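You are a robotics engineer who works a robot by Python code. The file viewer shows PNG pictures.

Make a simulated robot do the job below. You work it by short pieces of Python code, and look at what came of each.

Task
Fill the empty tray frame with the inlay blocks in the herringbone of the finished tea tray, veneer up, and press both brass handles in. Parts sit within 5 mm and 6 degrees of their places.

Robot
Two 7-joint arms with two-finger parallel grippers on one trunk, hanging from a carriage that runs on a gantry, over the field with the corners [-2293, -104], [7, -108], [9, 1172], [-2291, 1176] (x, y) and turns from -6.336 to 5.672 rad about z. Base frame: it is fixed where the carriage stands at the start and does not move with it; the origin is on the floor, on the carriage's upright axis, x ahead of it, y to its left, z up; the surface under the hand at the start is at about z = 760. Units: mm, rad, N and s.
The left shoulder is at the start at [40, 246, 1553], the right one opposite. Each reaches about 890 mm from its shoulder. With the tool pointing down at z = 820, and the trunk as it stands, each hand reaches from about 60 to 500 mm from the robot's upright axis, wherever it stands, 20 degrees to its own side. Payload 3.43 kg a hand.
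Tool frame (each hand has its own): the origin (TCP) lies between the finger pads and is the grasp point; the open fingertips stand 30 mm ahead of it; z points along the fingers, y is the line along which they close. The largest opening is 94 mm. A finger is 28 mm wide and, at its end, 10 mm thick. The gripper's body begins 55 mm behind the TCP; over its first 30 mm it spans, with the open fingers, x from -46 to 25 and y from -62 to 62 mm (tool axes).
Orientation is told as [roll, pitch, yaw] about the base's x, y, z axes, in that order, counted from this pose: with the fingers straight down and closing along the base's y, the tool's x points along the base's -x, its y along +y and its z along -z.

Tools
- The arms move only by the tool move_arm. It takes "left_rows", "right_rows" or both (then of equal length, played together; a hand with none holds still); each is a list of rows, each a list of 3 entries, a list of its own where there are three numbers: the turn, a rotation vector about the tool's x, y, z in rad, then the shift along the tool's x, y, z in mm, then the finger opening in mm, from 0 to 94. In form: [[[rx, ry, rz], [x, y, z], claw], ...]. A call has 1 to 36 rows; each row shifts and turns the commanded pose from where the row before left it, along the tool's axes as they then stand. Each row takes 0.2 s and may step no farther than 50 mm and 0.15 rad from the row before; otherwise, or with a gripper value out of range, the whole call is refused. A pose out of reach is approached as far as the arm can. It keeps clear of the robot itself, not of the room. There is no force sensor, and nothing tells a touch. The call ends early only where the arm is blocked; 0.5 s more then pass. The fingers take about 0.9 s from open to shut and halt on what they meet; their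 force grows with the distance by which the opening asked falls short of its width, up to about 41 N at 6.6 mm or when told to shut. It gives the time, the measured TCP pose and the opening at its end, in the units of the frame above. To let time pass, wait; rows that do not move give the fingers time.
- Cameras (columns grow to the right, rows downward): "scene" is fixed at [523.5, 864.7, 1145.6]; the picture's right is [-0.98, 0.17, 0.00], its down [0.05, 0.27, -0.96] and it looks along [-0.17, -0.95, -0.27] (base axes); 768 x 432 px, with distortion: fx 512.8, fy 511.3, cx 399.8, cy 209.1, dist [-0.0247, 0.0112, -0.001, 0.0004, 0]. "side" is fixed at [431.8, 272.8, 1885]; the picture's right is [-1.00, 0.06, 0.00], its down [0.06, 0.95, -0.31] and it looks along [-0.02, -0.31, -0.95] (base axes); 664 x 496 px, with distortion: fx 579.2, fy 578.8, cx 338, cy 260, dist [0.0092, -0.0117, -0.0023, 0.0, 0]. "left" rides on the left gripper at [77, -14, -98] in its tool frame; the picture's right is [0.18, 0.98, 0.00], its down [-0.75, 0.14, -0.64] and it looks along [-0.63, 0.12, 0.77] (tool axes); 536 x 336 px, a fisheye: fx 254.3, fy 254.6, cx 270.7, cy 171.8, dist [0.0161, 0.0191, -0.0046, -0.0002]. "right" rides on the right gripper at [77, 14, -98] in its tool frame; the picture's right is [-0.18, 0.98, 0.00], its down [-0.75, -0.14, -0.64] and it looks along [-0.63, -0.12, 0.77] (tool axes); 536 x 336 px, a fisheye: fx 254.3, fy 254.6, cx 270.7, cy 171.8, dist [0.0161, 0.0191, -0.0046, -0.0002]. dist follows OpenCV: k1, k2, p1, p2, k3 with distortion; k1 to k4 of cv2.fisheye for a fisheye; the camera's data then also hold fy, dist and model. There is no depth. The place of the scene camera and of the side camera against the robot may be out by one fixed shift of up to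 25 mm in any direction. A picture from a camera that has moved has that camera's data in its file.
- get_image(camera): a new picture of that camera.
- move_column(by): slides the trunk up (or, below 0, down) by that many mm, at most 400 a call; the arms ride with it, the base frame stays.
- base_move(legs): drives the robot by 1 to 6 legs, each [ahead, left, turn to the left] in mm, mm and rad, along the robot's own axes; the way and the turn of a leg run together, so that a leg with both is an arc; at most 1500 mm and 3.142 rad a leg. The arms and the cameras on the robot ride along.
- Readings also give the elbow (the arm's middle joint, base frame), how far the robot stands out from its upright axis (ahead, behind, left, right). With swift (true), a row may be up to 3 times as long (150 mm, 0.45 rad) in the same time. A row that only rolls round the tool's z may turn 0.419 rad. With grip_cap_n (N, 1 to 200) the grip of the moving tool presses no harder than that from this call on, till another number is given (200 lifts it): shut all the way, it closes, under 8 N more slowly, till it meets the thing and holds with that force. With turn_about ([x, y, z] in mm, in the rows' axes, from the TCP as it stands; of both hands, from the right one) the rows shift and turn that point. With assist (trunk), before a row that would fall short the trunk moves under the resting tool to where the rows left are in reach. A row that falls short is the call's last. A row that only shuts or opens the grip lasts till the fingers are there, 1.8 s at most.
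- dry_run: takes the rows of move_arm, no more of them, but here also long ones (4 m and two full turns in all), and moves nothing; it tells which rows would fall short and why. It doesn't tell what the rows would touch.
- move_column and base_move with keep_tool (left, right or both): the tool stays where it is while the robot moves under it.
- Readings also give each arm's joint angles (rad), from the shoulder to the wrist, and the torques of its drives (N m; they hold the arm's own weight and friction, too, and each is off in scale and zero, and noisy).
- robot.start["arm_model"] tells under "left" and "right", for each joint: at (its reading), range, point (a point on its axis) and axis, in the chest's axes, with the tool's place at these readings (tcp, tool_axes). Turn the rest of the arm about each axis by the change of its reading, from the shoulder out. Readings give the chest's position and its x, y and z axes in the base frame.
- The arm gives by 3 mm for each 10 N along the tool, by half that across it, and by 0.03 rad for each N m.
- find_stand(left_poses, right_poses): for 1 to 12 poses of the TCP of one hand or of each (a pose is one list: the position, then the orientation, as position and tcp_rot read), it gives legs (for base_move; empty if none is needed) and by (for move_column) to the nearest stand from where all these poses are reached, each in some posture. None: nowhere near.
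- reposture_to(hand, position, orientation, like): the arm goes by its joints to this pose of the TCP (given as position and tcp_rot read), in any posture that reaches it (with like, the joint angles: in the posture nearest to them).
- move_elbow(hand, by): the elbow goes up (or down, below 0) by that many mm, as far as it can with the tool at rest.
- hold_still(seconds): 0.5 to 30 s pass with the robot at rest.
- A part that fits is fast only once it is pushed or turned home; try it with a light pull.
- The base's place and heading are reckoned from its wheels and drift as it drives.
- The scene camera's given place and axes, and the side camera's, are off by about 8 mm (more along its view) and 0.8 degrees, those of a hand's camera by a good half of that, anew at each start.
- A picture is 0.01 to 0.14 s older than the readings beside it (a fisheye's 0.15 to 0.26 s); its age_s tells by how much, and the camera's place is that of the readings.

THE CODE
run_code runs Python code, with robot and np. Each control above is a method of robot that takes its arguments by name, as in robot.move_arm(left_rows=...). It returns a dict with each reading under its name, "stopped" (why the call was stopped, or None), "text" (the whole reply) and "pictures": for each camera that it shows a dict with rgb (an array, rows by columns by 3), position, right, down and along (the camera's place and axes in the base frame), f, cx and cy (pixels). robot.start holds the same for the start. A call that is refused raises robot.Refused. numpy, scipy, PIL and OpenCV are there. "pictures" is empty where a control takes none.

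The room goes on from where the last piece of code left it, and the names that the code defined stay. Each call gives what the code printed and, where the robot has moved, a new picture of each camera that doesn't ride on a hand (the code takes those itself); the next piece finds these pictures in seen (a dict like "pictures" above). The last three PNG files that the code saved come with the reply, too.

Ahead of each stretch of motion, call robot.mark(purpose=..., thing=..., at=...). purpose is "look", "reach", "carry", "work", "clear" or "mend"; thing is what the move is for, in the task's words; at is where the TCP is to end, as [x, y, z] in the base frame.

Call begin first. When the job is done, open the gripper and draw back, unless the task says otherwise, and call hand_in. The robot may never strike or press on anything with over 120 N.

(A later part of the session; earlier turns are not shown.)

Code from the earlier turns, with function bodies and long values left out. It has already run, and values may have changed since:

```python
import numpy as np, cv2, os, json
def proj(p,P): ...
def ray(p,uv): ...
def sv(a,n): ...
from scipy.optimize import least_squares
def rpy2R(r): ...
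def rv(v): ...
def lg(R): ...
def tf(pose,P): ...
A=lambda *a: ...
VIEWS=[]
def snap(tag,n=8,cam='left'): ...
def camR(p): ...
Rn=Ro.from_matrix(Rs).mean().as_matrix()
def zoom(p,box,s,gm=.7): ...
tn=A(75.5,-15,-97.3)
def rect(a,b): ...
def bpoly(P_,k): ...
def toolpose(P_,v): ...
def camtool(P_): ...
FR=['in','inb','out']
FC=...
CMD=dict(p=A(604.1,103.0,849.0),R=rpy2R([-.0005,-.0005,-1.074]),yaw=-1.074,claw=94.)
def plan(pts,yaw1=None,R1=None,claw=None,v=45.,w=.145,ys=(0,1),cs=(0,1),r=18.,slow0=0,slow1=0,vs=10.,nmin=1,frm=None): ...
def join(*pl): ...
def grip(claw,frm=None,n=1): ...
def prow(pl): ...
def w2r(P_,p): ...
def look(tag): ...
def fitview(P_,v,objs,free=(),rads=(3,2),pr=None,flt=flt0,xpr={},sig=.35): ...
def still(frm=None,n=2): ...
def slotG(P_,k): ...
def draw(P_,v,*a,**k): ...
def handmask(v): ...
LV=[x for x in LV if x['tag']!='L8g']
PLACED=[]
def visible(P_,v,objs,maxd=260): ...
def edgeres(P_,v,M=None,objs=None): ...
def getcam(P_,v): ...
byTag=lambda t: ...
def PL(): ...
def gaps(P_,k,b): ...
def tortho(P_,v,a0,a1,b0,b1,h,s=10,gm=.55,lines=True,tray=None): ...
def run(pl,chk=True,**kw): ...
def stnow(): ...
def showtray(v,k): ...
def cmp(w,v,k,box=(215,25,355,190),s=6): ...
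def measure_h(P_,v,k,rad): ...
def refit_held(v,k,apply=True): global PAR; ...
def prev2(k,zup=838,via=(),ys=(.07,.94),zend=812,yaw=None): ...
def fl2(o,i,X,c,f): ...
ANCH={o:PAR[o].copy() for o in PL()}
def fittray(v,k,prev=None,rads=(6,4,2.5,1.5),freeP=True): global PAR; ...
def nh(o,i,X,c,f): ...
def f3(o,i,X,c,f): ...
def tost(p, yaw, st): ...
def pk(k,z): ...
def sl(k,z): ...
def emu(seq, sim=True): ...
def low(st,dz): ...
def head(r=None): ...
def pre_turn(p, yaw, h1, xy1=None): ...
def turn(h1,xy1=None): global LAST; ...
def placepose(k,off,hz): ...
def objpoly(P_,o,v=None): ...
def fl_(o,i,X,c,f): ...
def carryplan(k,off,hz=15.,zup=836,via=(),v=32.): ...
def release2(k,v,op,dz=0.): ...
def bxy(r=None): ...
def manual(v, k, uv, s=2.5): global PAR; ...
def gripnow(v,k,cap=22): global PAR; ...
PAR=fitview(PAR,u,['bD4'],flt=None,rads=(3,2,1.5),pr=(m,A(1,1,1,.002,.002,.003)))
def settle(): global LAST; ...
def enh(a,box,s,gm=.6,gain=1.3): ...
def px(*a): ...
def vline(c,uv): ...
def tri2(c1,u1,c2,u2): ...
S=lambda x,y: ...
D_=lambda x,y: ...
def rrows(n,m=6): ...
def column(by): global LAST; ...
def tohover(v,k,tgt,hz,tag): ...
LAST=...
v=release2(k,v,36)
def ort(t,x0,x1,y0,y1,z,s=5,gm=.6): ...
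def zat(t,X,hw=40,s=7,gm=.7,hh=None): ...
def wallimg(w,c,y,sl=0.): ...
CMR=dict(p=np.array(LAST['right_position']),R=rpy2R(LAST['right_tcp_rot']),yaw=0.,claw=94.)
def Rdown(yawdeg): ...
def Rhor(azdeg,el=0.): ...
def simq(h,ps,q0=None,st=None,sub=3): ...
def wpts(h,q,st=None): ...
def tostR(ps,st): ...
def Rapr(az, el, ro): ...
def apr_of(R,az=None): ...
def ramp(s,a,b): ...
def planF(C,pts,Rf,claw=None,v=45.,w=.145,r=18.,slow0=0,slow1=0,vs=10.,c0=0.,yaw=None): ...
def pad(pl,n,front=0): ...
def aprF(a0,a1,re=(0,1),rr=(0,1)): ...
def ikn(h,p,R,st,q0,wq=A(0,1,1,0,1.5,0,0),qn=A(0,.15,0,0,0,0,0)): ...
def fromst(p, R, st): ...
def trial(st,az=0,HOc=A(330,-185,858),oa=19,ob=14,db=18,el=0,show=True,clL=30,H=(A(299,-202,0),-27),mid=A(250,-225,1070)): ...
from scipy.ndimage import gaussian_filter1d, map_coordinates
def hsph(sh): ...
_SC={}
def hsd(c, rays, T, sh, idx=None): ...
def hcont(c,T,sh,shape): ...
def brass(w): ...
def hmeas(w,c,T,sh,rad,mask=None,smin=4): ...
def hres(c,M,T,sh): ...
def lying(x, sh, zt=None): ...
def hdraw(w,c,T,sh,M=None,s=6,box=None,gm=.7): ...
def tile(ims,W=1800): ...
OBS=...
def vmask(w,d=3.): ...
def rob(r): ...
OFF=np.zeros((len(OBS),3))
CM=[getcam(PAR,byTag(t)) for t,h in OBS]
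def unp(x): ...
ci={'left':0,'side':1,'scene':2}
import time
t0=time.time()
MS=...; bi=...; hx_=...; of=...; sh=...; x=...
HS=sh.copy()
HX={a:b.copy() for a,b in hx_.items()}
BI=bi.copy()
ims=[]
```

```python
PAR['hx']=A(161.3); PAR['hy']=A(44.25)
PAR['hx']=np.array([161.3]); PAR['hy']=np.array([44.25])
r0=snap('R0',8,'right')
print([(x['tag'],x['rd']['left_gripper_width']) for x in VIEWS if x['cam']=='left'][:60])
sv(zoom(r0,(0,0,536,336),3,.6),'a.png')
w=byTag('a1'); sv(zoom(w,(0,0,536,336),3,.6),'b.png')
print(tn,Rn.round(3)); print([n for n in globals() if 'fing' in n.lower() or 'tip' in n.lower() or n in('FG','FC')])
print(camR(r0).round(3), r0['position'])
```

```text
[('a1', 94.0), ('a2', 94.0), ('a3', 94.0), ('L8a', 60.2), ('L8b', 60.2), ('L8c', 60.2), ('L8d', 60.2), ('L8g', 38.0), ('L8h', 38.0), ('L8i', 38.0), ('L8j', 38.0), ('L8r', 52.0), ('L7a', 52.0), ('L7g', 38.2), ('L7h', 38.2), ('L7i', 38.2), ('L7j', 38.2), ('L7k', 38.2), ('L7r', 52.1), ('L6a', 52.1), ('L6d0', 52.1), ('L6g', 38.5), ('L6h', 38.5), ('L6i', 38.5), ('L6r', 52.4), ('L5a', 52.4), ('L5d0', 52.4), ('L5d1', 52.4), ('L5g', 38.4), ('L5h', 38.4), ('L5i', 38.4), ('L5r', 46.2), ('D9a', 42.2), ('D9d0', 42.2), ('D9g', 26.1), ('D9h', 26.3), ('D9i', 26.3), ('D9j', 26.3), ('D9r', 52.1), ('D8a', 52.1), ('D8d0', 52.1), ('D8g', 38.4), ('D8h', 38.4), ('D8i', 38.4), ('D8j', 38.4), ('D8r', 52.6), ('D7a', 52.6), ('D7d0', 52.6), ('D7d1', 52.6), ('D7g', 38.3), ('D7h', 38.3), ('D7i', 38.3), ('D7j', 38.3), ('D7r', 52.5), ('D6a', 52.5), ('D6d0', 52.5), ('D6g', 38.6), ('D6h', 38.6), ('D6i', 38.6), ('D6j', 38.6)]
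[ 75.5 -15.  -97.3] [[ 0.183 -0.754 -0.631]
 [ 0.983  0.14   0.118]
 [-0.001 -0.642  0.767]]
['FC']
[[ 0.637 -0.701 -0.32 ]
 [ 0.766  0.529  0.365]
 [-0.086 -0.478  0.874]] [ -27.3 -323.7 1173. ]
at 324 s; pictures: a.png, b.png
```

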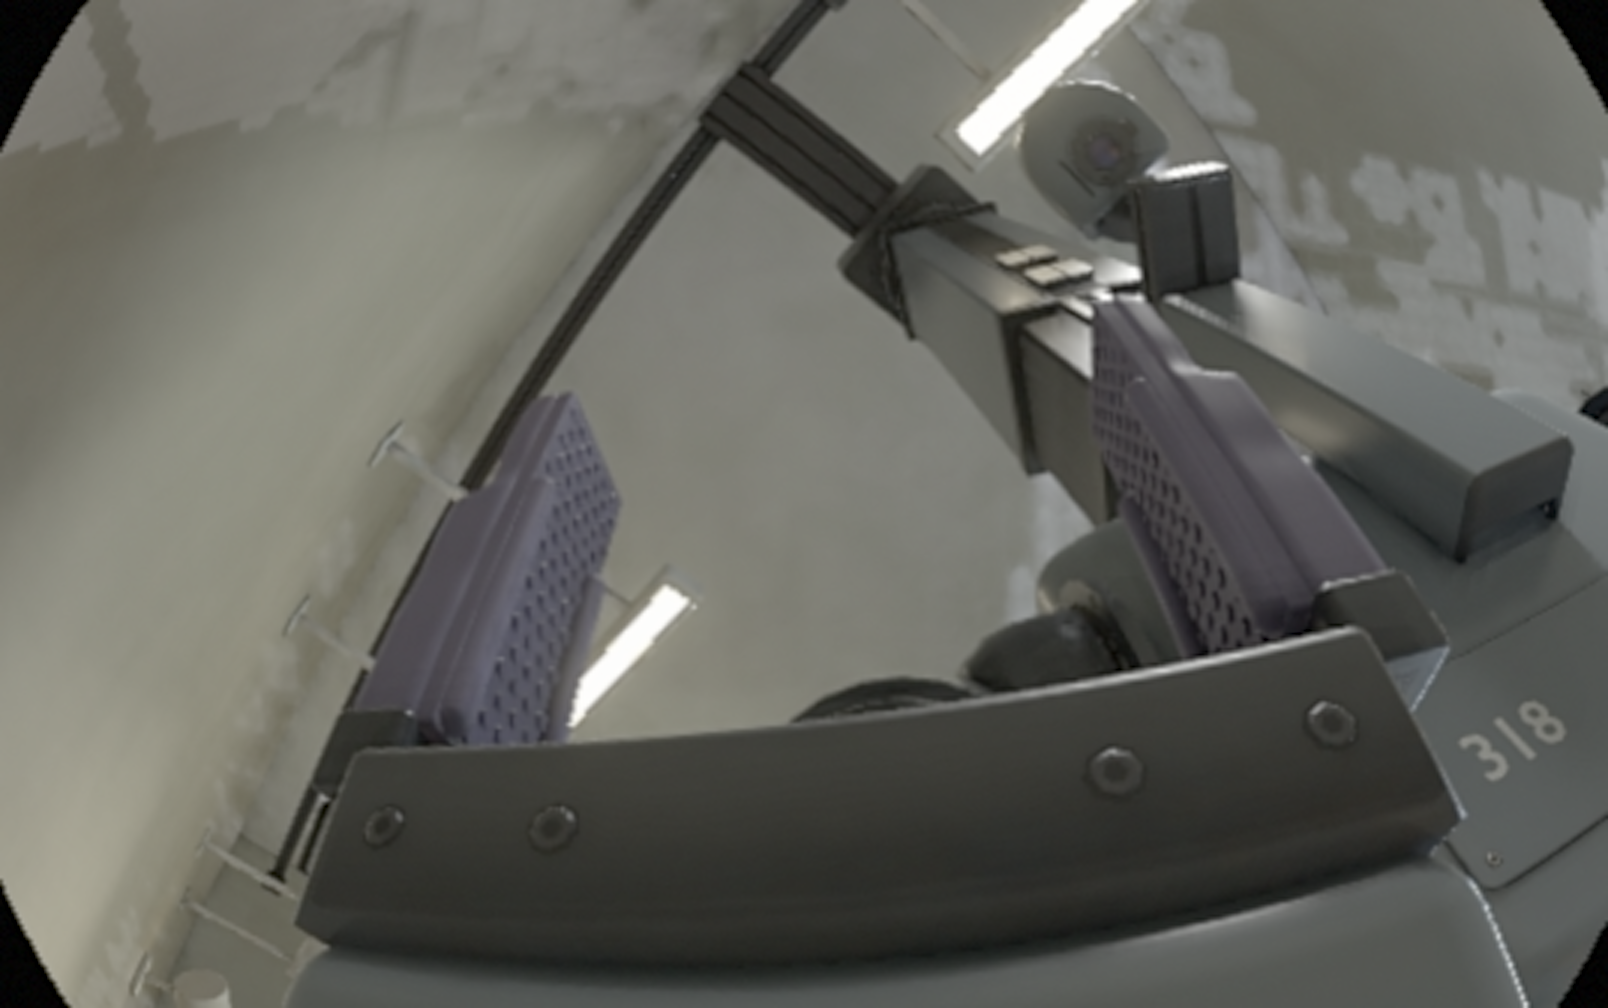

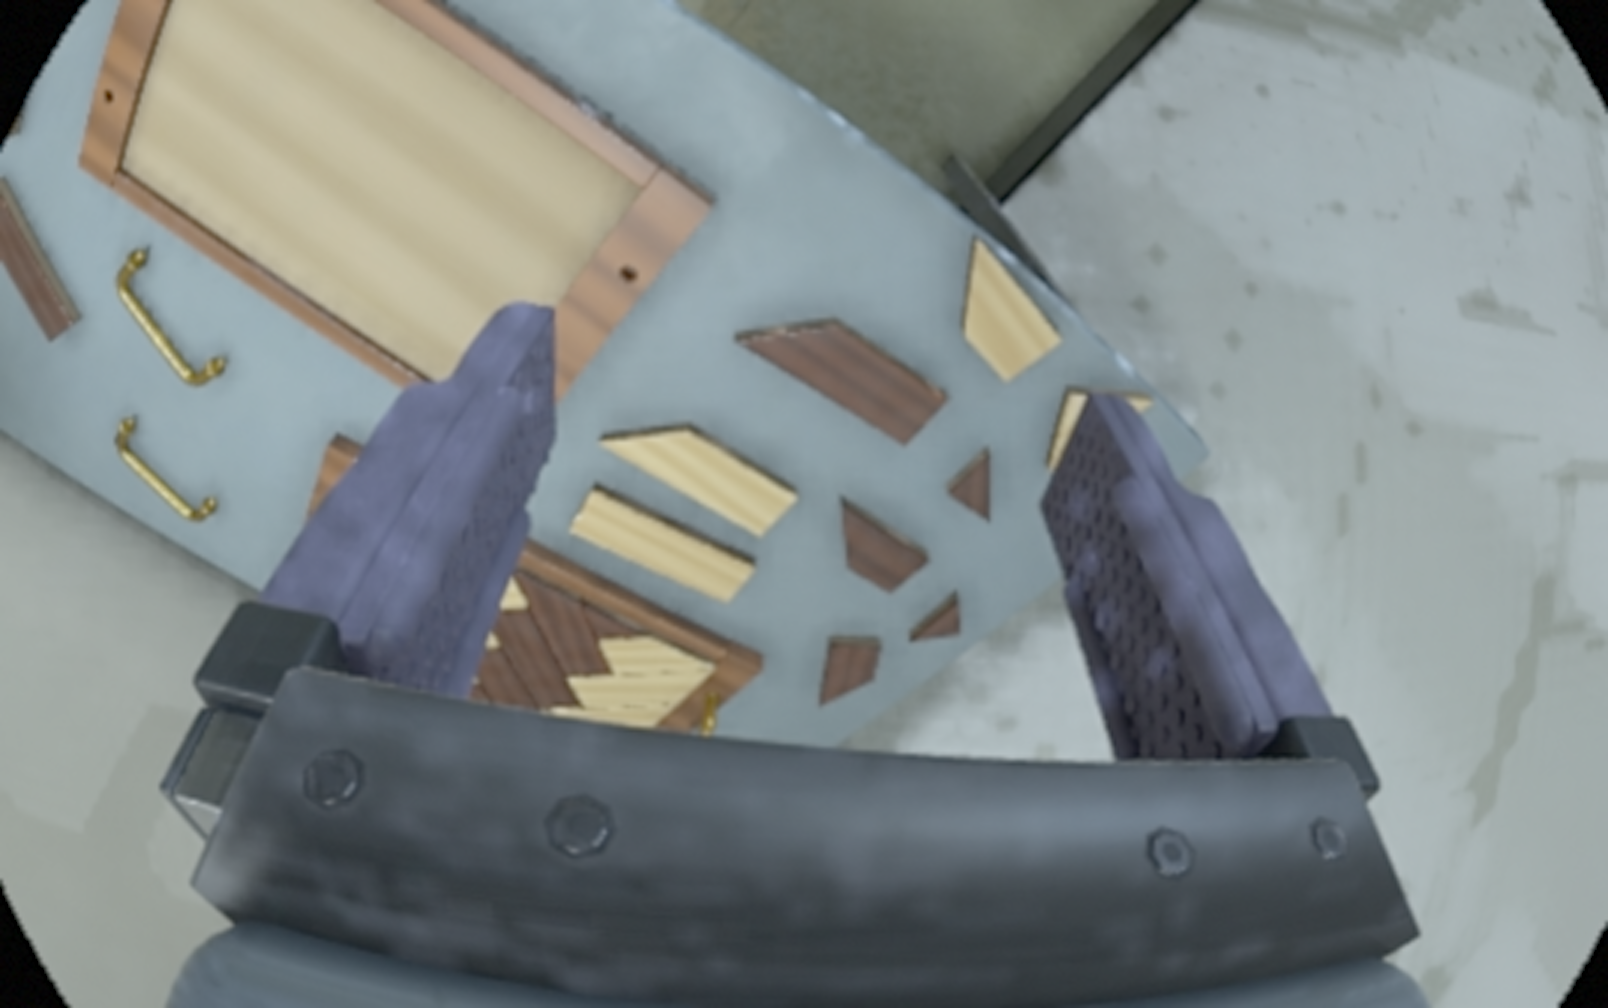

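```python
cv_=lambda L:(np.array(L,float)+.5)/3-.5
uL=cv_([(553,306),(1093,394),(555,430),(1042,505),(332,777),(1328,838),(580,825),(1170,852),(292,668),(1350,760),(191,882),(1420,934)])
uR=cv_([(570,393),(1094,305),(621,503),(1093,428),(383,825),(1331,722),(552,826),(1115,770),(355,750),(1358,625),(296,920),(1466,820)])
w=byTag('a1'); PT=dict(PAR); 
def camL_tool():
    t,Rc=camtool(PAR); c=dict(getcam(PAR,w)); c['position']=t; c['right'],c['down'],c['along']=Rc.T; return c
cLt=camL_tool()
Rr=rpy2R(r0['rd']['right_tcp_rot']); tnR=Rr.T@(r0['position']-np.array(r0['rd']['right_position'])); RnR=Rr.T@camR(r0); print(tnR.round(1),RnR.round(3))
def camR_tool(e,v0=r0):
    c={a:v0[a] for a in('f','fy','cx','cy','dist','model')}; c['position']=tnR+e[:3]; c['right'],c['down'],c['along']=(rv(e[3:6])@RnR).T; return c
def pts_(x):
    P=x.reshape(6,3); return np.array([[p[0],g*p[1],p[2]] for p in P for g in(-1,1)])
P0=np.array([(14,47,30),(-14,47,30),(22,42,-62),(22,22,-62),(22,50,-55),(22,50,-75)],float)
def f(x):
    X=pts_(x[:18]); P=x[:18].reshape(6,3); e=x[18:]
    return np.r_[(proj(cLt,X)-uL).ravel()/.7,(proj(camR_tool(e),X)-uR).ravel()/.7,(P[:2,1]-47.2)/.3,(P[2:,0]-P[2:,0].mean())/.7,e/A(6,6,10,.012,.012,.012)]
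s=least_squares(f,np.r_[P0.ravel(),np.zeros(6)]); print(s.x[:18].reshape(6,3).round(1)); EXR=s.x[18:].copy(); print(EXR.round(4),(tnR+EXR[:3]).round(1)); print((s.fun[:48]*.7).round(1).reshape(2,-1)); print(np.sqrt(np.diag(np.linalg.inv(s.jac.T@s.jac)))[18:].round(4))
```

```text
[ 76.1  13.3 -97.4] [[-0.186 -0.752 -0.632]
 [ 0.983 -0.142 -0.12 ]
 [ 0.001 -0.643  0.766]]
[[ 14.8  47.2  26.2]
 [-11.7  47.3  27.3]
 [ 24.   39.8 -64.1]
 [ 24.2  21.7 -64.1]
 [ 24.7  46.4 -56.3]
 [ 23.5  47.4 -74.4]]
[-2.2225 -3.8777  6.3985 -0.0016  0.0017  0.0082] [ 73.9   9.4 -91. ]
[[-0.   0.2  0.5 -0.6  0.2  1.6  0.5 -0.8 -0.  -0.1  0.2  0.  -0.2 -0.2  0.1 -0.2  0.3 -0.3 -0.3 -0.2 -0.3  1.1 -0.5 -0.3]
 [ 0.7  0.5  0.3 -0.1 -0.1 -0.5 -0.2 -0.3  0.2 -0.4  0.   0.4  0.1  0.1 -0.2  0.4  0.2 -0.   0.7  0.5 -0.9  0.5 -0.8 -1.3]]
[0.1893 0.2827 0.186  0.0017 0.0031 0.003 ]
at 324 s; pictures: none, as the robot has not moved
```

```python
print(FC if np.size(FC)<60 else type(FC))
def f(x):
    X=pts_(x[:18]); P=x[:18].reshape(6,3); e=x[18:]
    return np.r_[(proj(cLt,X)-uL).ravel()/.7,(proj(camR_tool(e),X)-uR).ravel()/.7,(P[:2,2]-29.5)/.4,(P[2:,0]-P[2:,0].mean())/.7,e/A(6,6,10,.012,.012,.012)]
s=least_squares(f,np.r_[P0.ravel(),np.zeros(6)]); print(s.x[:18].reshape(6,3).round(1)); EXR=s.x[18:].copy(); print(EXR.round(4),(tnR+EXR[:3]).round(1),round(s.cost,1))
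# plan view of the -a end with the fingers for the closing-up
def planview(fing,s=5,box=(235,400,-130,75)):
    o=np.full((int((box[3]-box[2])*s),int((box[1]-box[0])*s),3),255,np.uint8); q=lambda P:np.c_[(P[:,0]-box[0])*s,(box[3]-P[:,1])*s].round().astype(np.int32)
    cv2.polylines(o,[q(tf(PAR['tray'],rect(PAR['Li'][0],PAR['Wi'][0])))],True,(0,0,0),1)
    for kk in PLACED:
        P=objpoly(PAR,'p'+kk)[:,:2]; cv2.fillPoly(o,[q(P)],(220,200,140) if kk[0]=='L' else (140,100,90)); cv2.polylines(o,[q(P)],True,(0,0,0),1); cv2.putText(o,kk,tuple(int(z) for z in q(P.mean(0)[None])[0]),0,.6,(0,0,255),2)
    for p,yaw,op in fing:
        R=Rdown(yaw)
        for g in(-1,1): P=np.array([p[:2]+(R@A(a,g*(op/2+b),0))[:2] for a,b in((-14,0),(14,0),(14,10),(-14,10))]); cv2.polylines(o,[q(P)],True,(255,0,0),2)
    return o
sv(planview([(A(299,2),-46.5,46)]),'a.png')
for kk in PLACED:
    P=objpoly(PAR,'p'+kk)[:,:2]; print(kk,(PAR['p'+kk][:2]-slotG(PAR,kk)).round(1),round(np.degrees(PAR['p'+kk][2]),1),gaps(PAR,kk,PAR['p'+kk]) if kk in('L1','L2','L3','D1','D2','D3','D4') else '')
```

```text
{'lf': array([184.33333333, 101.83333333]), 'lb': array([184.66666667, 145.83333333]), 'rf': array([362.5, 130.5]), 'rb': array([346.33333333, 167.66666667])}
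[[ 13.3  48.4  29.4]
 [-13.3  48.2  29.5]
 [ 24.   39.8 -64.1]
 [ 24.2  21.7 -64.2]
 [ 24.7  46.4 -56.2]
 [ 23.5  47.4 -74.4]]
[-2.1998 -4.0035  6.3782 -0.0028  0.0018  0.0069] [ 73.9   9.3 -91. ] 15.2
L8 [ 1.8 -0.7] -0.1 
L7 [ 0.9 -1. ] 0.1 
L6 [ 1.6 -1.2] 0.0 
L5 [1.5 0.3] 0.0 
D9 [2.8 0.4] 0.0 
D8 [2.8 0.5] 0.5 
D7 [ 2.1 -0.1] -0.3 
D6 [ 1.5 -0.6] 0.1 
D5 [ 1.5 -0.6] -0.0 
L4 [ 2.  -0.9] -0.0 
L3 [3.4 0.1] 0.6 {'-b': [0.82], 'D3': [2.99, 2.57], 'D4': [4.49, 4.31], 'L2': [0.36, -0.31], 'L4': [-0.09, 0.74], 'D6': [0.51, 0.18], 'D7': [0.28, -0.36]}
L2 [ 3.  -0.9] 0.1 {'+b': [1.85], 'D2': [1.63, 1.41], 'D3': [4.22, 4.14], 'L1': [2.12, 0.5], 'L3': [0.36, -0.31], 'D7': [-0.24, -0.54], 'D8': [1.0, 1.29]}
L1 [3.7 1.1] -1.1 {'+b': [-0.26, 0.76], 'D1': [2.82, 3.16], 'D2': [6.61, 7.2], 'L2': [2.12, 0.5]}
D4 [-1.5 -0.4] 0.3 {'-a': [-0.18, 0.14], '-b': [0.41, 0.73], 'D3': [0.35, 0.11], 'L3': [4.49, 4.31]}
D3 [-0.9 -1.8] -0.0 {'-a': [0.66, 0.68], 'D2': [-0.04, -0.17], 'D4': [0.35, 0.11], 'L2': [4.22, 4.14], 'L3': [2.99, 2.57]}
D2 [-0.5 -3.4] -0.2 {'-a': [1.06, 1.26], '+b': [4.71], 'D1': [0.76, 0.51], 'D3': [-0.04, -0.17], 'L1': [6.61, 7.2], 'L2': [1.63, 1.41]}
D1 [-2.4 -1.6] -0.6 {'-a': [-0.17], '+b': [2.21, 2.75], 'D2': [0.76, 0.51], 'L1': [2.82, 3.16]}
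at 324 s; pictures: a.png
```

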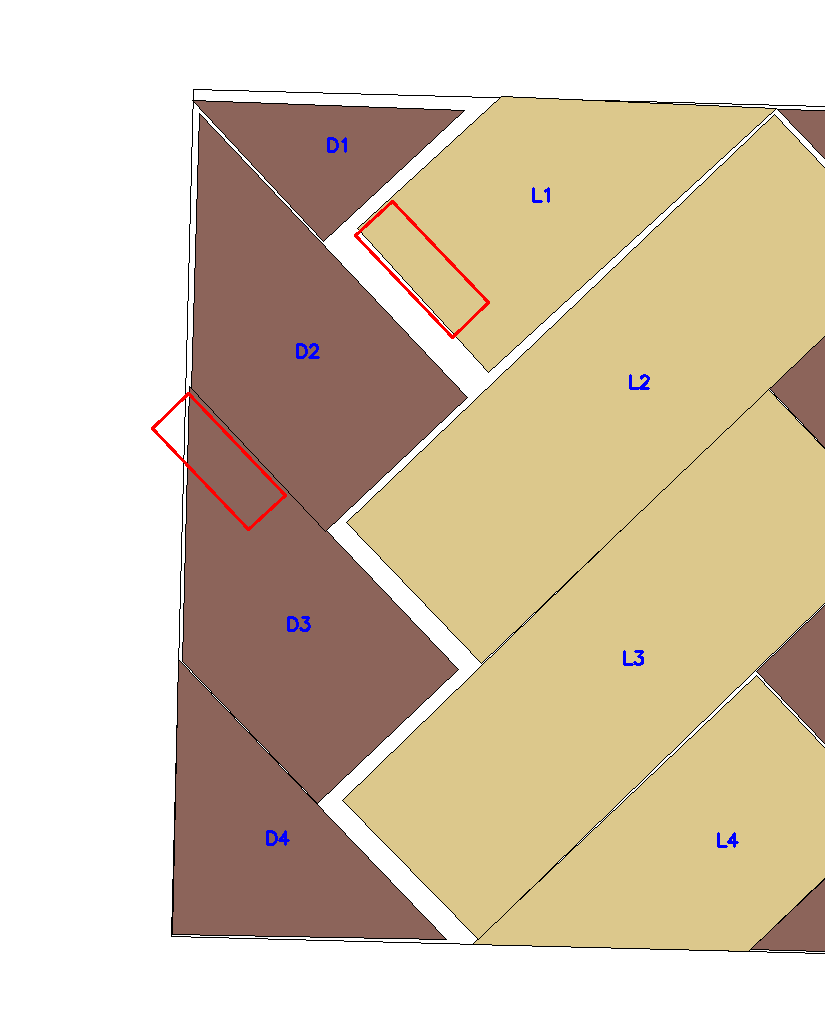

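```python
tc_=w2r(PAR,toolpose(PAR,v)[0])-v['cmd']['p']; print(tc_)
pg=w2r(PAR,A(305,-3.7,811.4))-tc_; yg=CMD['yaw']+np.radians(-46.5)-np.arctan2(-toolpose(PAR,v)[1][1,0],-toolpose(PAR,v)[1][0,0])
robot.mark(purpose='work',thing='inlay blocks',at=[305.,-3.7,811.4])
pl=plan([CMD['p']+[0,0,11],pg+[0,0,14],pg],yg,claw=56,ys=(.12,.8),cs=(.1,1),r=8,v=16,slow1=4,vs=4,w=.14)
run(join(pl,still(pl['end'],2))); w=look('T0'); fittray(w,None,v); print('tool',toolpose(PAR,w)[0].round(2),LAST['left_joint torques'])
sv(draw(PAR,w,visible(PAR,w,PL()),None,s=4,box=(110,0,430,300),gm=.55),'a.png')
```

```text
[ 3.52448173 -2.81853443 -1.17631858]
rows 12 t 326.1 cmd [300.9  -0.8 812.6] -46.6 err [ 3.8 -3.   0.5] [0.001 0.003 0.004] w 56.0 q [-0.712, 0.07, -0.061, 2.171, -0.117, -1.459, 0.358] chest z 1350.5
T0 sd [0.057, 0.1233, 0.1274, 0.0015, 0.0013, 0.0005]
   out [(0, 9, 's', -0.12), (2, 65, 's', 0.04), (3, 61, 's', 0.02)]
   pD9 [(1, 1, 's', -0.73), (2, 6, 's', 0.11)]
   pD8 [(3, 10, 's', 0.54)]
   pL3 [(1, 29, 's', -0.1), (3, 1, 'F', -1.38)]
   pL2 [(3, 3, 'F', -0.15)]
   pL1 [(0, 16, 's', -0.02), (1, 4, 'F', -0.03)]
   pD4 [(1, 2, 's', 0.11)]
   pD2 [(2, 1, 's', 1.15), (3, 2, 's', -0.16)]
   pD1 [(1, 2, 's', -0.0), (2, 25, 's', 0.01)]
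   placed {'pD9': [2.69, 0.84, 0.1], 'pD8': [2.79, 0.9, 0.46], 'pL3': [2.87, 0.33, -0.04], 'pL2': [3.21, -1.21, 0.21], 'pL1': [3.94, 0.2, -0.85], 'pD4': [-1.5, -0.71, 0.19], 'pD2': [-0.65, -3.6, -0.09], 'pD1': [-2.4, -1.71, -0.6]}
tool [306.01  -4.62 812.99] [-3.15, 1.38, 0.72, 8.28, -0.07, 0.08, 0.09]
at 326 s; pictures: scene, side, a.png
```

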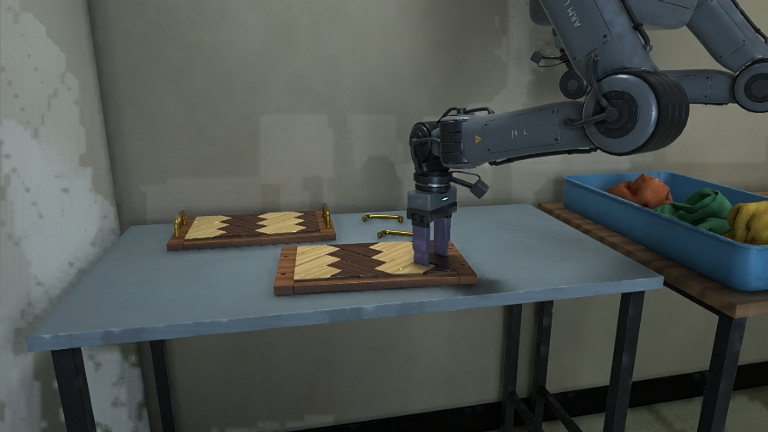

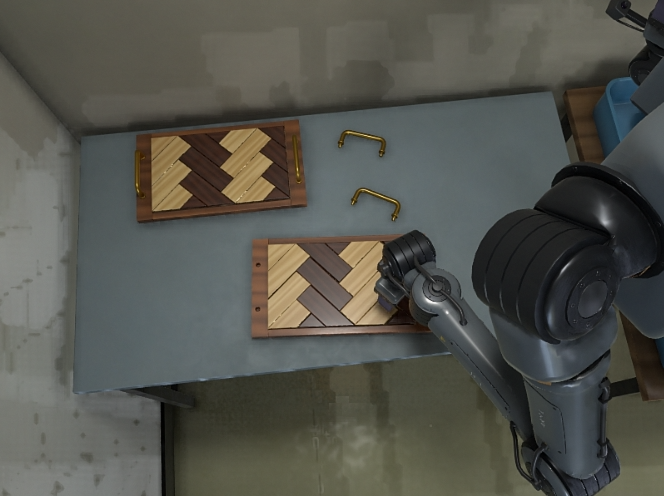

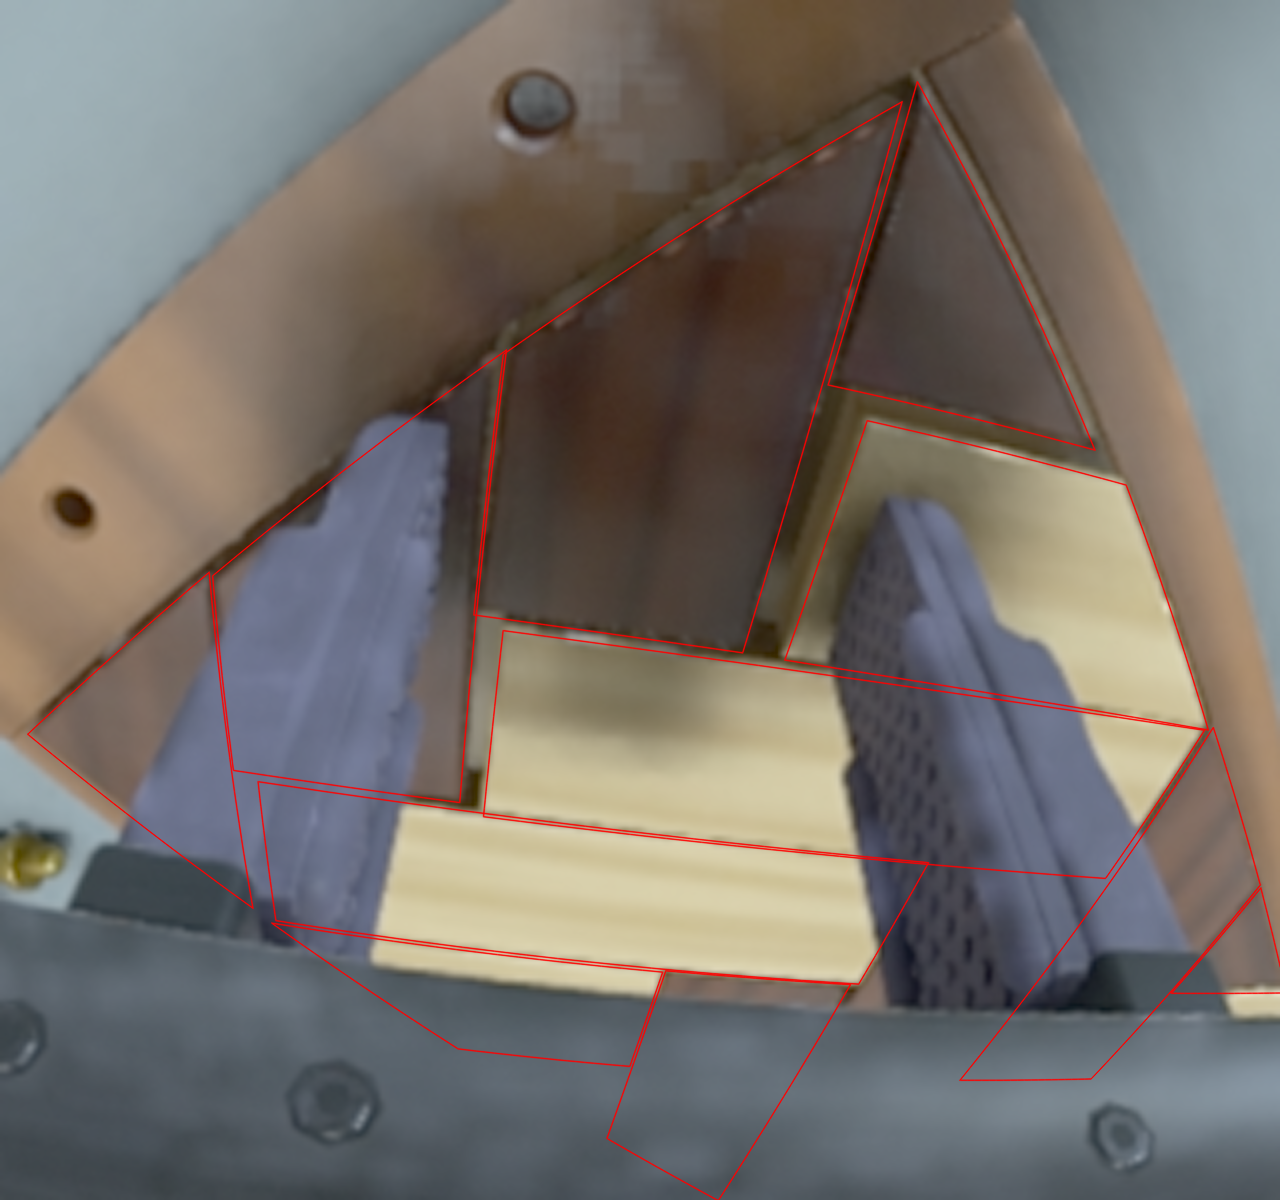

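```python
vT0=w
run(grip(50.8),chk=False); w=look('T1'); PAR['vT1']=PAR['vT0'].copy()
sv(draw(PAR,w,visible(PAR,w,PL()),None,s=4,box=(110,0,430,300),gm=.55),'a.png')
```

```text
rows 1 t 327.1 cmd [300.9  -0.8 812.6] -46.6 err [ 3.8 -3.2  0.5] [0.    0.001 0.004] w 51.1 q [-0.712, 0.072, -0.063, 2.171, -0.117, -1.456, 0.36] chest z 1350.4
at 327 s; pictures: scene, side, a.png
```

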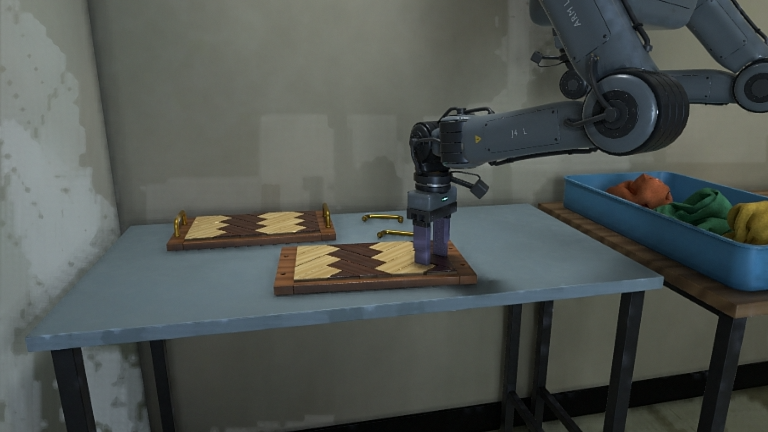

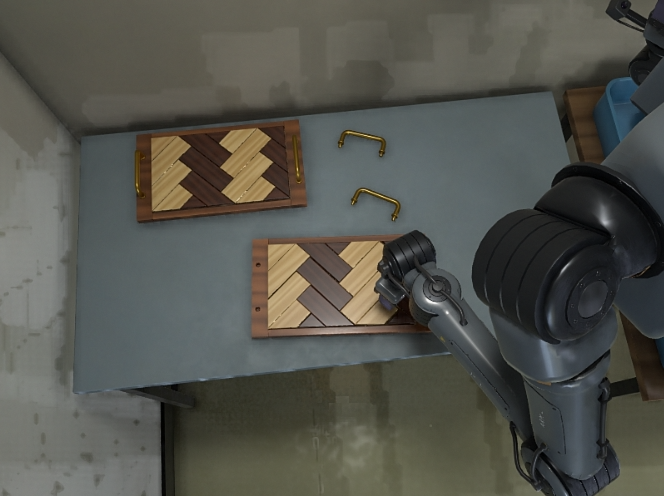

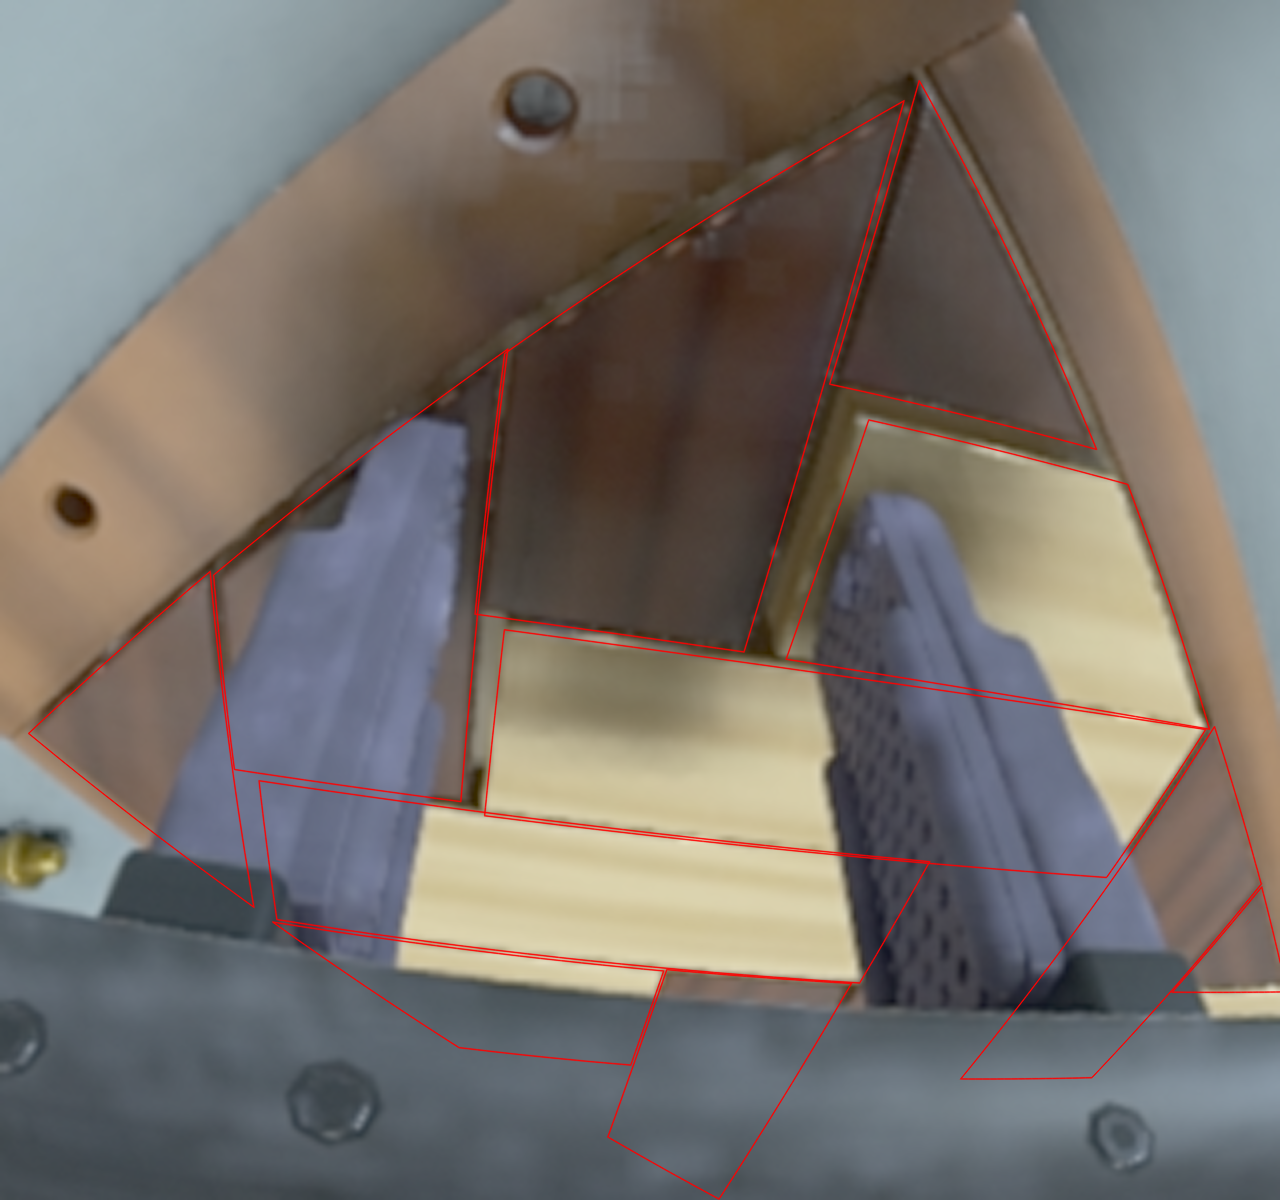

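```python
vT1=w; u_=A(.707,.707)
for kk,d in (('L1',-1.6),('D2',.6),('D3',.6)):
    PAR['p'+kk]=PAR['p'+kk]+np.r_[u_*d,0]; ANCH['p'+kk]=PAR['p'+kk].copy()
ob=FR+visible(PAR,w,PL()); w['objs']=ob
PAR=fitview(PAR,w,ob,free=['pL1','pD2','pD1','pD3'],flt=nh,rads=(2.5,1.5),pr=(PAR['vT0'].copy(),A(.3,.3,.3,.003,.003,.002)),xpr={o:(PAR[o].copy(),A(.8,.8,.01)) for o in['pL1','pD2','pD1','pD3']})
edgeres(PAR,w)
for kk in('L1','D1','D2','D3'): print(kk,(PAR['p'+kk][:2]-slotG(PAR,kk)).round(2),round(np.degrees(PAR['p'+kk][2]),1),gaps(PAR,kk,PAR['p'+kk])); ANCH['p'+kk]=PAR['p'+kk].copy()
ims=[]
for w_ in(vT0,vT1):
    o,xs,ys=tortho(PAR,w_,-150,-60,-40,92,21.8,s=8); o=(255*np.clip(o/255,0,1)**.5).astype(np.uint8).copy()
    for kk in('L1','D1','D2','D3','L2'):
        P=tf(np.r_[slotG(PAR,kk),0],bpoly(PAR,kk)); cv2.polylines(o,[np.c_[(P[:,0]+150)*8,(92-P[:,1])*8].round().astype(np.int32)],True,(0,255,255),1)
    ims.append(o)
sv(np.hstack(ims),'a.png')
```

```text
out [(0, 10, 's', 0.02), (2, 65, 's', 0.01), (3, 62, 's', 0.03)]
   pD9 [(1, 2, 's', -2.35), (2, 6, 's', 0.08)]
   pD8 [(3, 10, 's', 0.48)]
   pL3 [(3, 1, 'F', -1.19)]
   pL2 [(3, 1, 'F', -0.19)]
   pL1 [(0, 16, 's', 0.01), (1, 3, 'F', -0.02)]
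   pD4 [(1, 4, 's', 0.0)]
   pD2 [(3, 1, 's', -0.04)]
   pD1 [(1, 1, 's', 0.02), (2, 25, 's', -0.0)]
L1 [ 3.14 -0.78] -0.9 {'+b': [1.6, 2.5], 'D1': [3.52, 3.86], 'D2': [5.17, 5.83], 'L2': [1.55, -0.03]}
D1 [-2.09 -1.67] -0.4 {'-a': [0.1], '+b': [2.31, 2.73], 'D2': [1.41, 1.1], 'L1': [3.52, 3.86]}
D2 [-0.71 -3.65] 0.0 {'-a': [0.84, 0.85], '+b': [5.03], 'D1': [1.41, 1.1], 'D3': [-1.01, -1.0], 'L1': [5.17, 5.83], 'L2': [2.01, 1.87]}
D3 [-0.47 -1.43] -0.0 {'-a': [1.09, 1.1], 'D2': [-1.01, -1.0], 'D4': [1.1, 0.96], 'L2': [3.58, 3.43], 'L3': [1.83, 1.85]}
at 327 s; pictures: a.png
```

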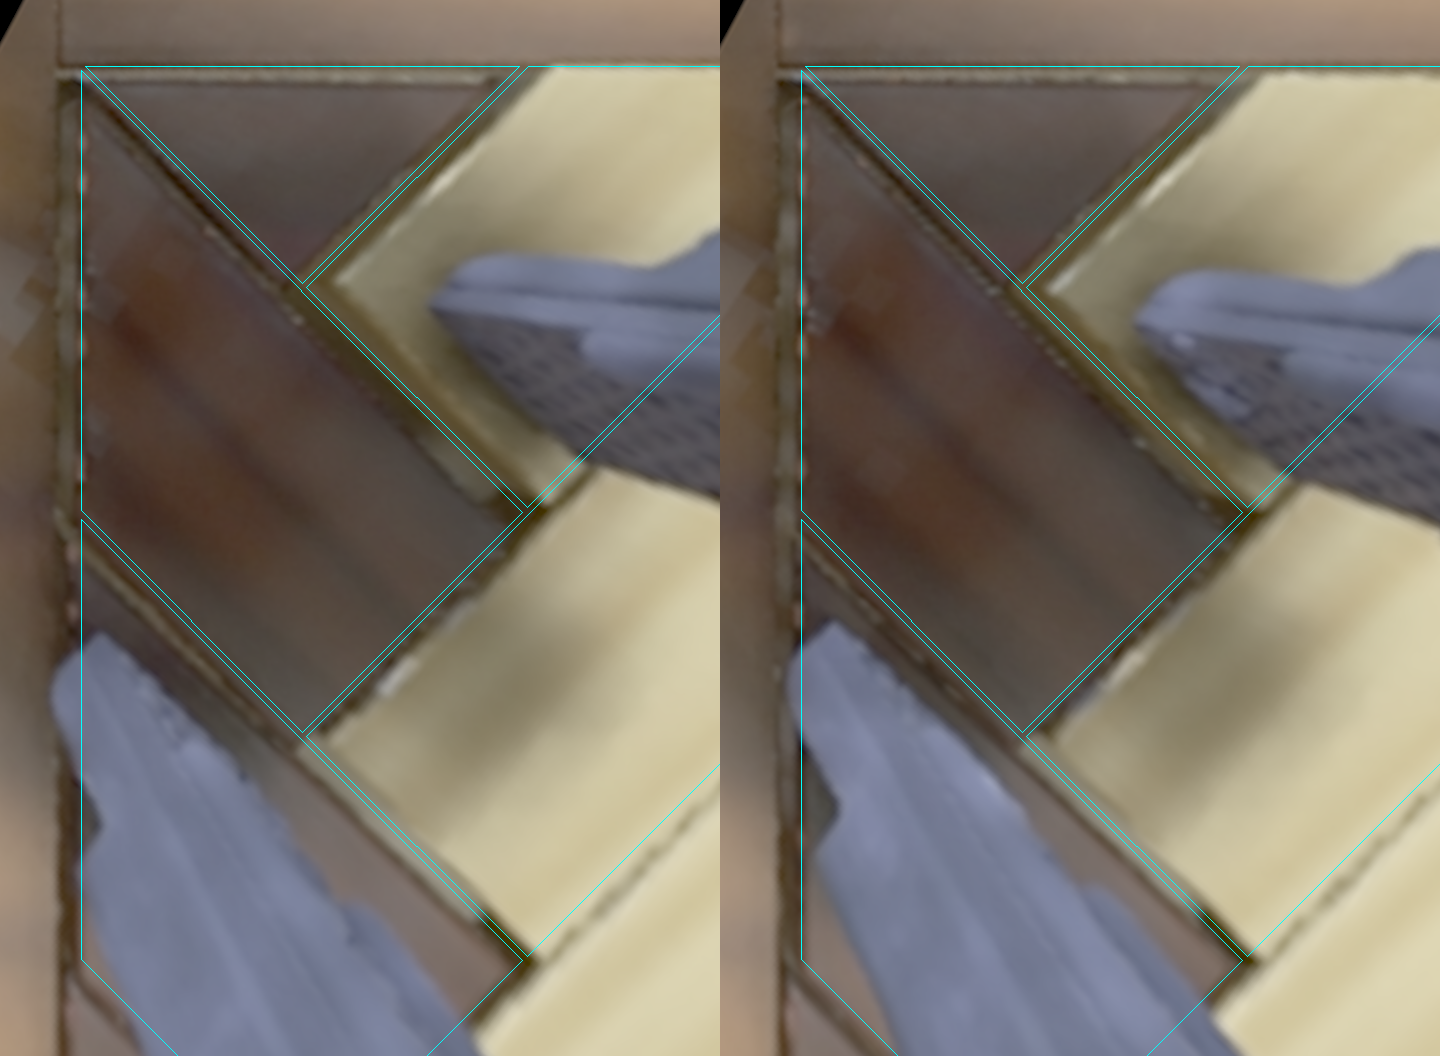

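```python
PAR['pD2']=np.r_[slotG(PAR,'D2')+[.2,-2.7],0]; PAR['pD3']=np.r_[slotG(PAR,'D3')+[-.2,-1.2],0]; ANCH['pD2']=PAR['pD2'].copy(); ANCH['pD3']=PAR['pD3'].copy()
robot.mark(purpose='clear',thing='inlay blocks',at=[305.,-4.,856.])
pl=plan([CMD['p']+[0,0,45]],claw=30,cs=(.45,1),v=18,slow0=3,vs=6); run(pl)
robot.mark(purpose='reach',thing='brass handle',at=[302.,-206.,830.])
turn(-.5); settle()
CMR.update(p=np.array(LAST['right_position']),R=rpy2R(LAST['right_tcp_rot']))
print(LAST['right_position'],LAST['right_joint angles'],LAST['left_position'],CMD['p'].round(1))
# right hand: unfold to a hover over the near handle
def rgoal(h,dz,oa=19.):
    T=lying(HX[h],HS); xb=-T[1][:,0]; p=T[0]+xb*oa; yaw=np.degrees(HX[h][2])-90
    return np.r_[p[:2],PAR['zt'][0]+30+dz],yaw
pg,yg=rgoal('H1',32); print(pg,yg,Rdown(yg)[:,0])
a0=apr_of(CMR['R'],np.degrees(head())); a1=apr_of(Rdown(yg),0)
plR=planF(CMR,[A(260,-230,1090),pg+[0,0,60],pg],aprF(a0,a1,(0,.85),(0,.85)),claw=34,r=[150,60],slow1=8,vs=14,v=45)
def handlow(pl):
    K=np.array([(x,y,z) for x,y,z in[(14,35,30),(14,-35,30),(-14,35,30),(-14,-35,30),(25,62,-55),(25,-62,-55),(-46,62,-55),(-46,-62,-55),(95,25,-100),(95,-25,-100),(70,0,-75),(0,0,-190)]],float)
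    X=np.array([p+K@R.T for p,R in pl['ps']]); return 'min y %.0f min z %.0f'%(X[...,1].min(),X[...,2].min())
print(len(plR['ps']),handlow(plR)); print(robot.dry_run(right_rows=prow(plR))['text'])
Q=simq('right',plR['ps'],sub=1); print(Q[::3].round(2),Q[-1].round(2))
```

```text
rows 5 t 328.6 cmd [300.9  -0.8 857.6] -46.6 err [ 2.1 -0.7 -1.5] [ 0.007 -0.     0.002] w 31.0 q [-0.742, 0.052, -0.051, 2.304, -0.122, -1.567, 0.344] chest z 1350.4
base [8.5, 26.6, -0.489] -0.4962 t 330.4 stopped None cmd [281.8 133.  857.6] -20.1 err [ 2.6  0.5 -1.3] chest [6.7, 25.3, 1350.4]
[79.1, -280.3, 1283.4] [-0.826, 0.143, 0.019, 2.477, -0.035, 1.314, -0.045] [284.4, 133.5, 856.2] [281.8 133.  857.6]
[ 303.41600466 -208.23894826  823.80100479] -26.28662564595073 [-0.89658983  0.44286192  0.        ]
26 min y -349 min z 794
right hand would fall short: row 9, 10, 11, 12, 13, 14, 15, 16, 17, 18, 19, 20, 21, 22 (row 9: joint 4, 5 at its end (1 is at the shoulder); short by 20.0 mm and 0.14 rad; another posture of the arm reaches the last pose; with assist the robot looks for a place from which the rows are in reach)
[[ -0.85   0.14   0.01   2.48  -0.04   1.27  -0.04   0.  ]
 [ -0.97   0.14  -0.08   2.48  -0.08   0.99  -0.     0.02]
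 [ -1.    -0.38   0.17   2.49  -0.72   0.59  -0.01   7.64]
 [ -0.99  -0.38   0.06   2.49  -0.64   0.13   0.04  24.2 ]
 [ -0.88  -0.38  -0.06   2.49  -0.49  -0.45   0.05  49.84]
 [ -0.66  -0.37  -0.4    2.48   0.41  -1.1   -0.56   0.25]
 [ -0.29  -0.38  -0.46   2.16   1.45  -1.17  -1.3   37.17]
 [ -0.22  -0.38  -0.38   1.8    1.45  -1.13  -1.29 216.07]
 [ -0.09  -0.38  -0.33   1.55   1.45  -1.2   -1.2  170.35]] [ -0.09  -0.38  -0.33   1.55   1.45  -1.2   -1.2  170.35]
at 331 s; pictures: scene, side
```

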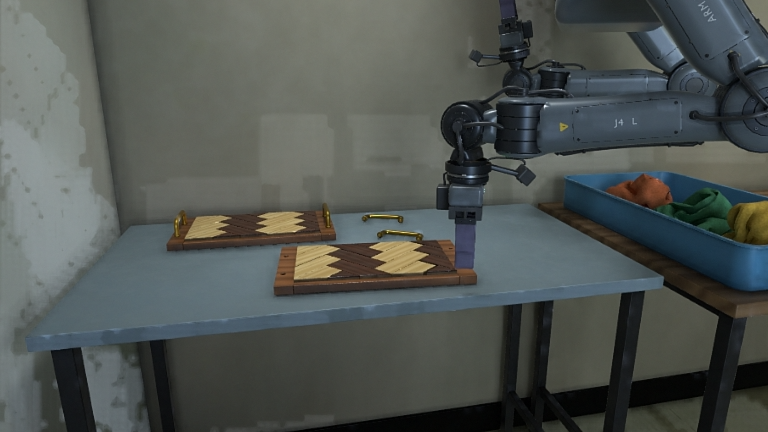

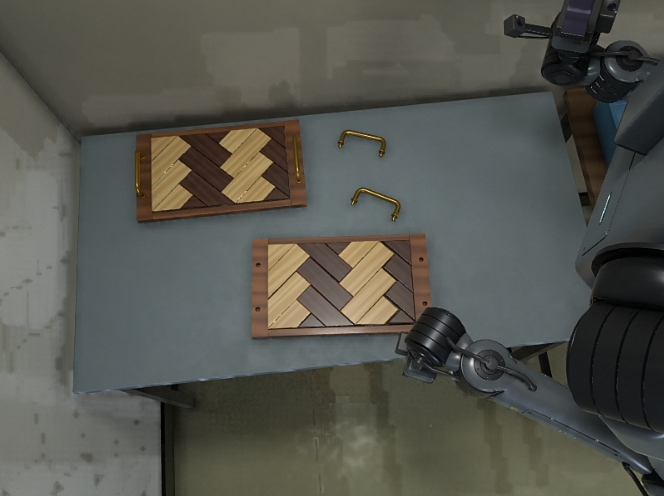

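```python
def jplan(h,C,p1,R1,qg,claw=None,v=45.,w=.145,last=None,c0=0.,q0=None,slow1=0,vs=14.):
    st_=stnow(); q0=np.array(LAST[h+'_joint angles'] if q0 is None else q0); pe=p1 if last is None else p1+last
    q1,e=ikn(h,pe,R1,st_,np.array(qg,float)); s=np.linspace(0,1,60); F=[wpts(h,q0+(q1-q0)*x,st_)[:2] for x in s]
    dp=C['p']-F[0][0]; dR=lg(F[0][1].T@C['R']); P=[f[0]+dp*(1-x) for f,x in zip(F,s)]; Rr=[f[1]@rv(dR*(1-x)) for f,x in zip(F,s)]
    if last is not None:
        for x in np.linspace(0,1,13)[1:]: P.append(pe-last*x); Rr.append(R1)
    P=np.array(P)
    for i in range(25): P[1:-1]=.5*P[1:-1]+.25*(P[:-2]+P[2:])
    dL=np.linalg.norm(np.diff(P,axis=0),axis=1); L=np.r_[0,np.cumsum(dL)]; da=np.array([np.linalg.norm(lg(a.T@b)) for a,b in zip(Rr[:-1],Rr[1:])])
    vv=np.minimum(v,vs+np.maximum(0,L[-1]-L[:-1]-slow1)*.8); tau=np.r_[0,np.cumsum(np.maximum(dL/vv,da/w)+1e-9)]; T=tau[-1]; N=int(np.ceil(T+1)); wts=np.ones(N); wts[0]=wts[-1]=.5
    ii=np.interp(np.r_[0,np.cumsum(wts)]/wts.sum()*T,tau,np.arange(len(P))); ps=[]
    for x in ii:
        i=min(int(x),len(P)-2); f=x-i; ps.append((P[i]+(P[i+1]-P[i])*f,Rr[i]@rv(lg(Rr[i].T@Rr[i+1])*f)))
    c1=C['claw'] if claw is None else claw
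    return dict(ps=ps,cl=[C['claw']]+[c1 if i/N>c0 else C['claw'] for i in range(1,N+1)],end=dict(p=ps[-1][0],R=ps[-1][1],yaw=C['yaw'],claw=c1),q1=q1)
plR=jplan('right',CMR,pg,Rdown(yg),[0,0,0,1.8,0,-1.5,0],claw=34,last=A(0,0,25),slow1=5)
print(plR['q1'].round(2),len(plR['ps']),handlow(plR)); print(np.array([p for p,R in plR['ps']])[::3].round()); print(robot.dry_run(right_rows=prow(plR))['text'])
Q=simq('right',plR['ps'],sub=1); print(Q[::4].round(2),Q[-1].round(2))
```

```text
[-0.05  0.01 -0.47  1.78 -0.06 -1.74  0.5 ] 25 min y -369 min z 794
[[  79. -280. 1283.]
 [ 158. -303. 1243.]
 [ 243. -318. 1176.]
 [ 312. -314. 1096.]
 [ 355. -293. 1012.]
 [ 369. -263.  936.]
 [ 355. -233.  880.]
 [ 321. -214.  852.]
 [ 303. -208.  824.]]
every row is in reach
[[-0.81  0.14  0.01  2.46 -0.03  1.24 -0.03  0.  ]
 [-0.68  0.1  -0.07  2.34 -0.06  0.69  0.06  0.02]
 [-0.54  0.06 -0.14  2.22 -0.09  0.14  0.15  0.02]
 [-0.41 -0.   -0.21  2.09 -0.12 -0.43  0.23  0.02]
 [-0.28 -0.07 -0.28  1.96 -0.04 -1.    0.22  0.06]
 [-0.07  0.03 -0.51  1.82  0.2  -1.58  0.27  0.06]] [-0.03  0.04 -0.56  1.71  0.22 -1.67  0.31  0.11]
at 331 s; pictures: scene, side
```

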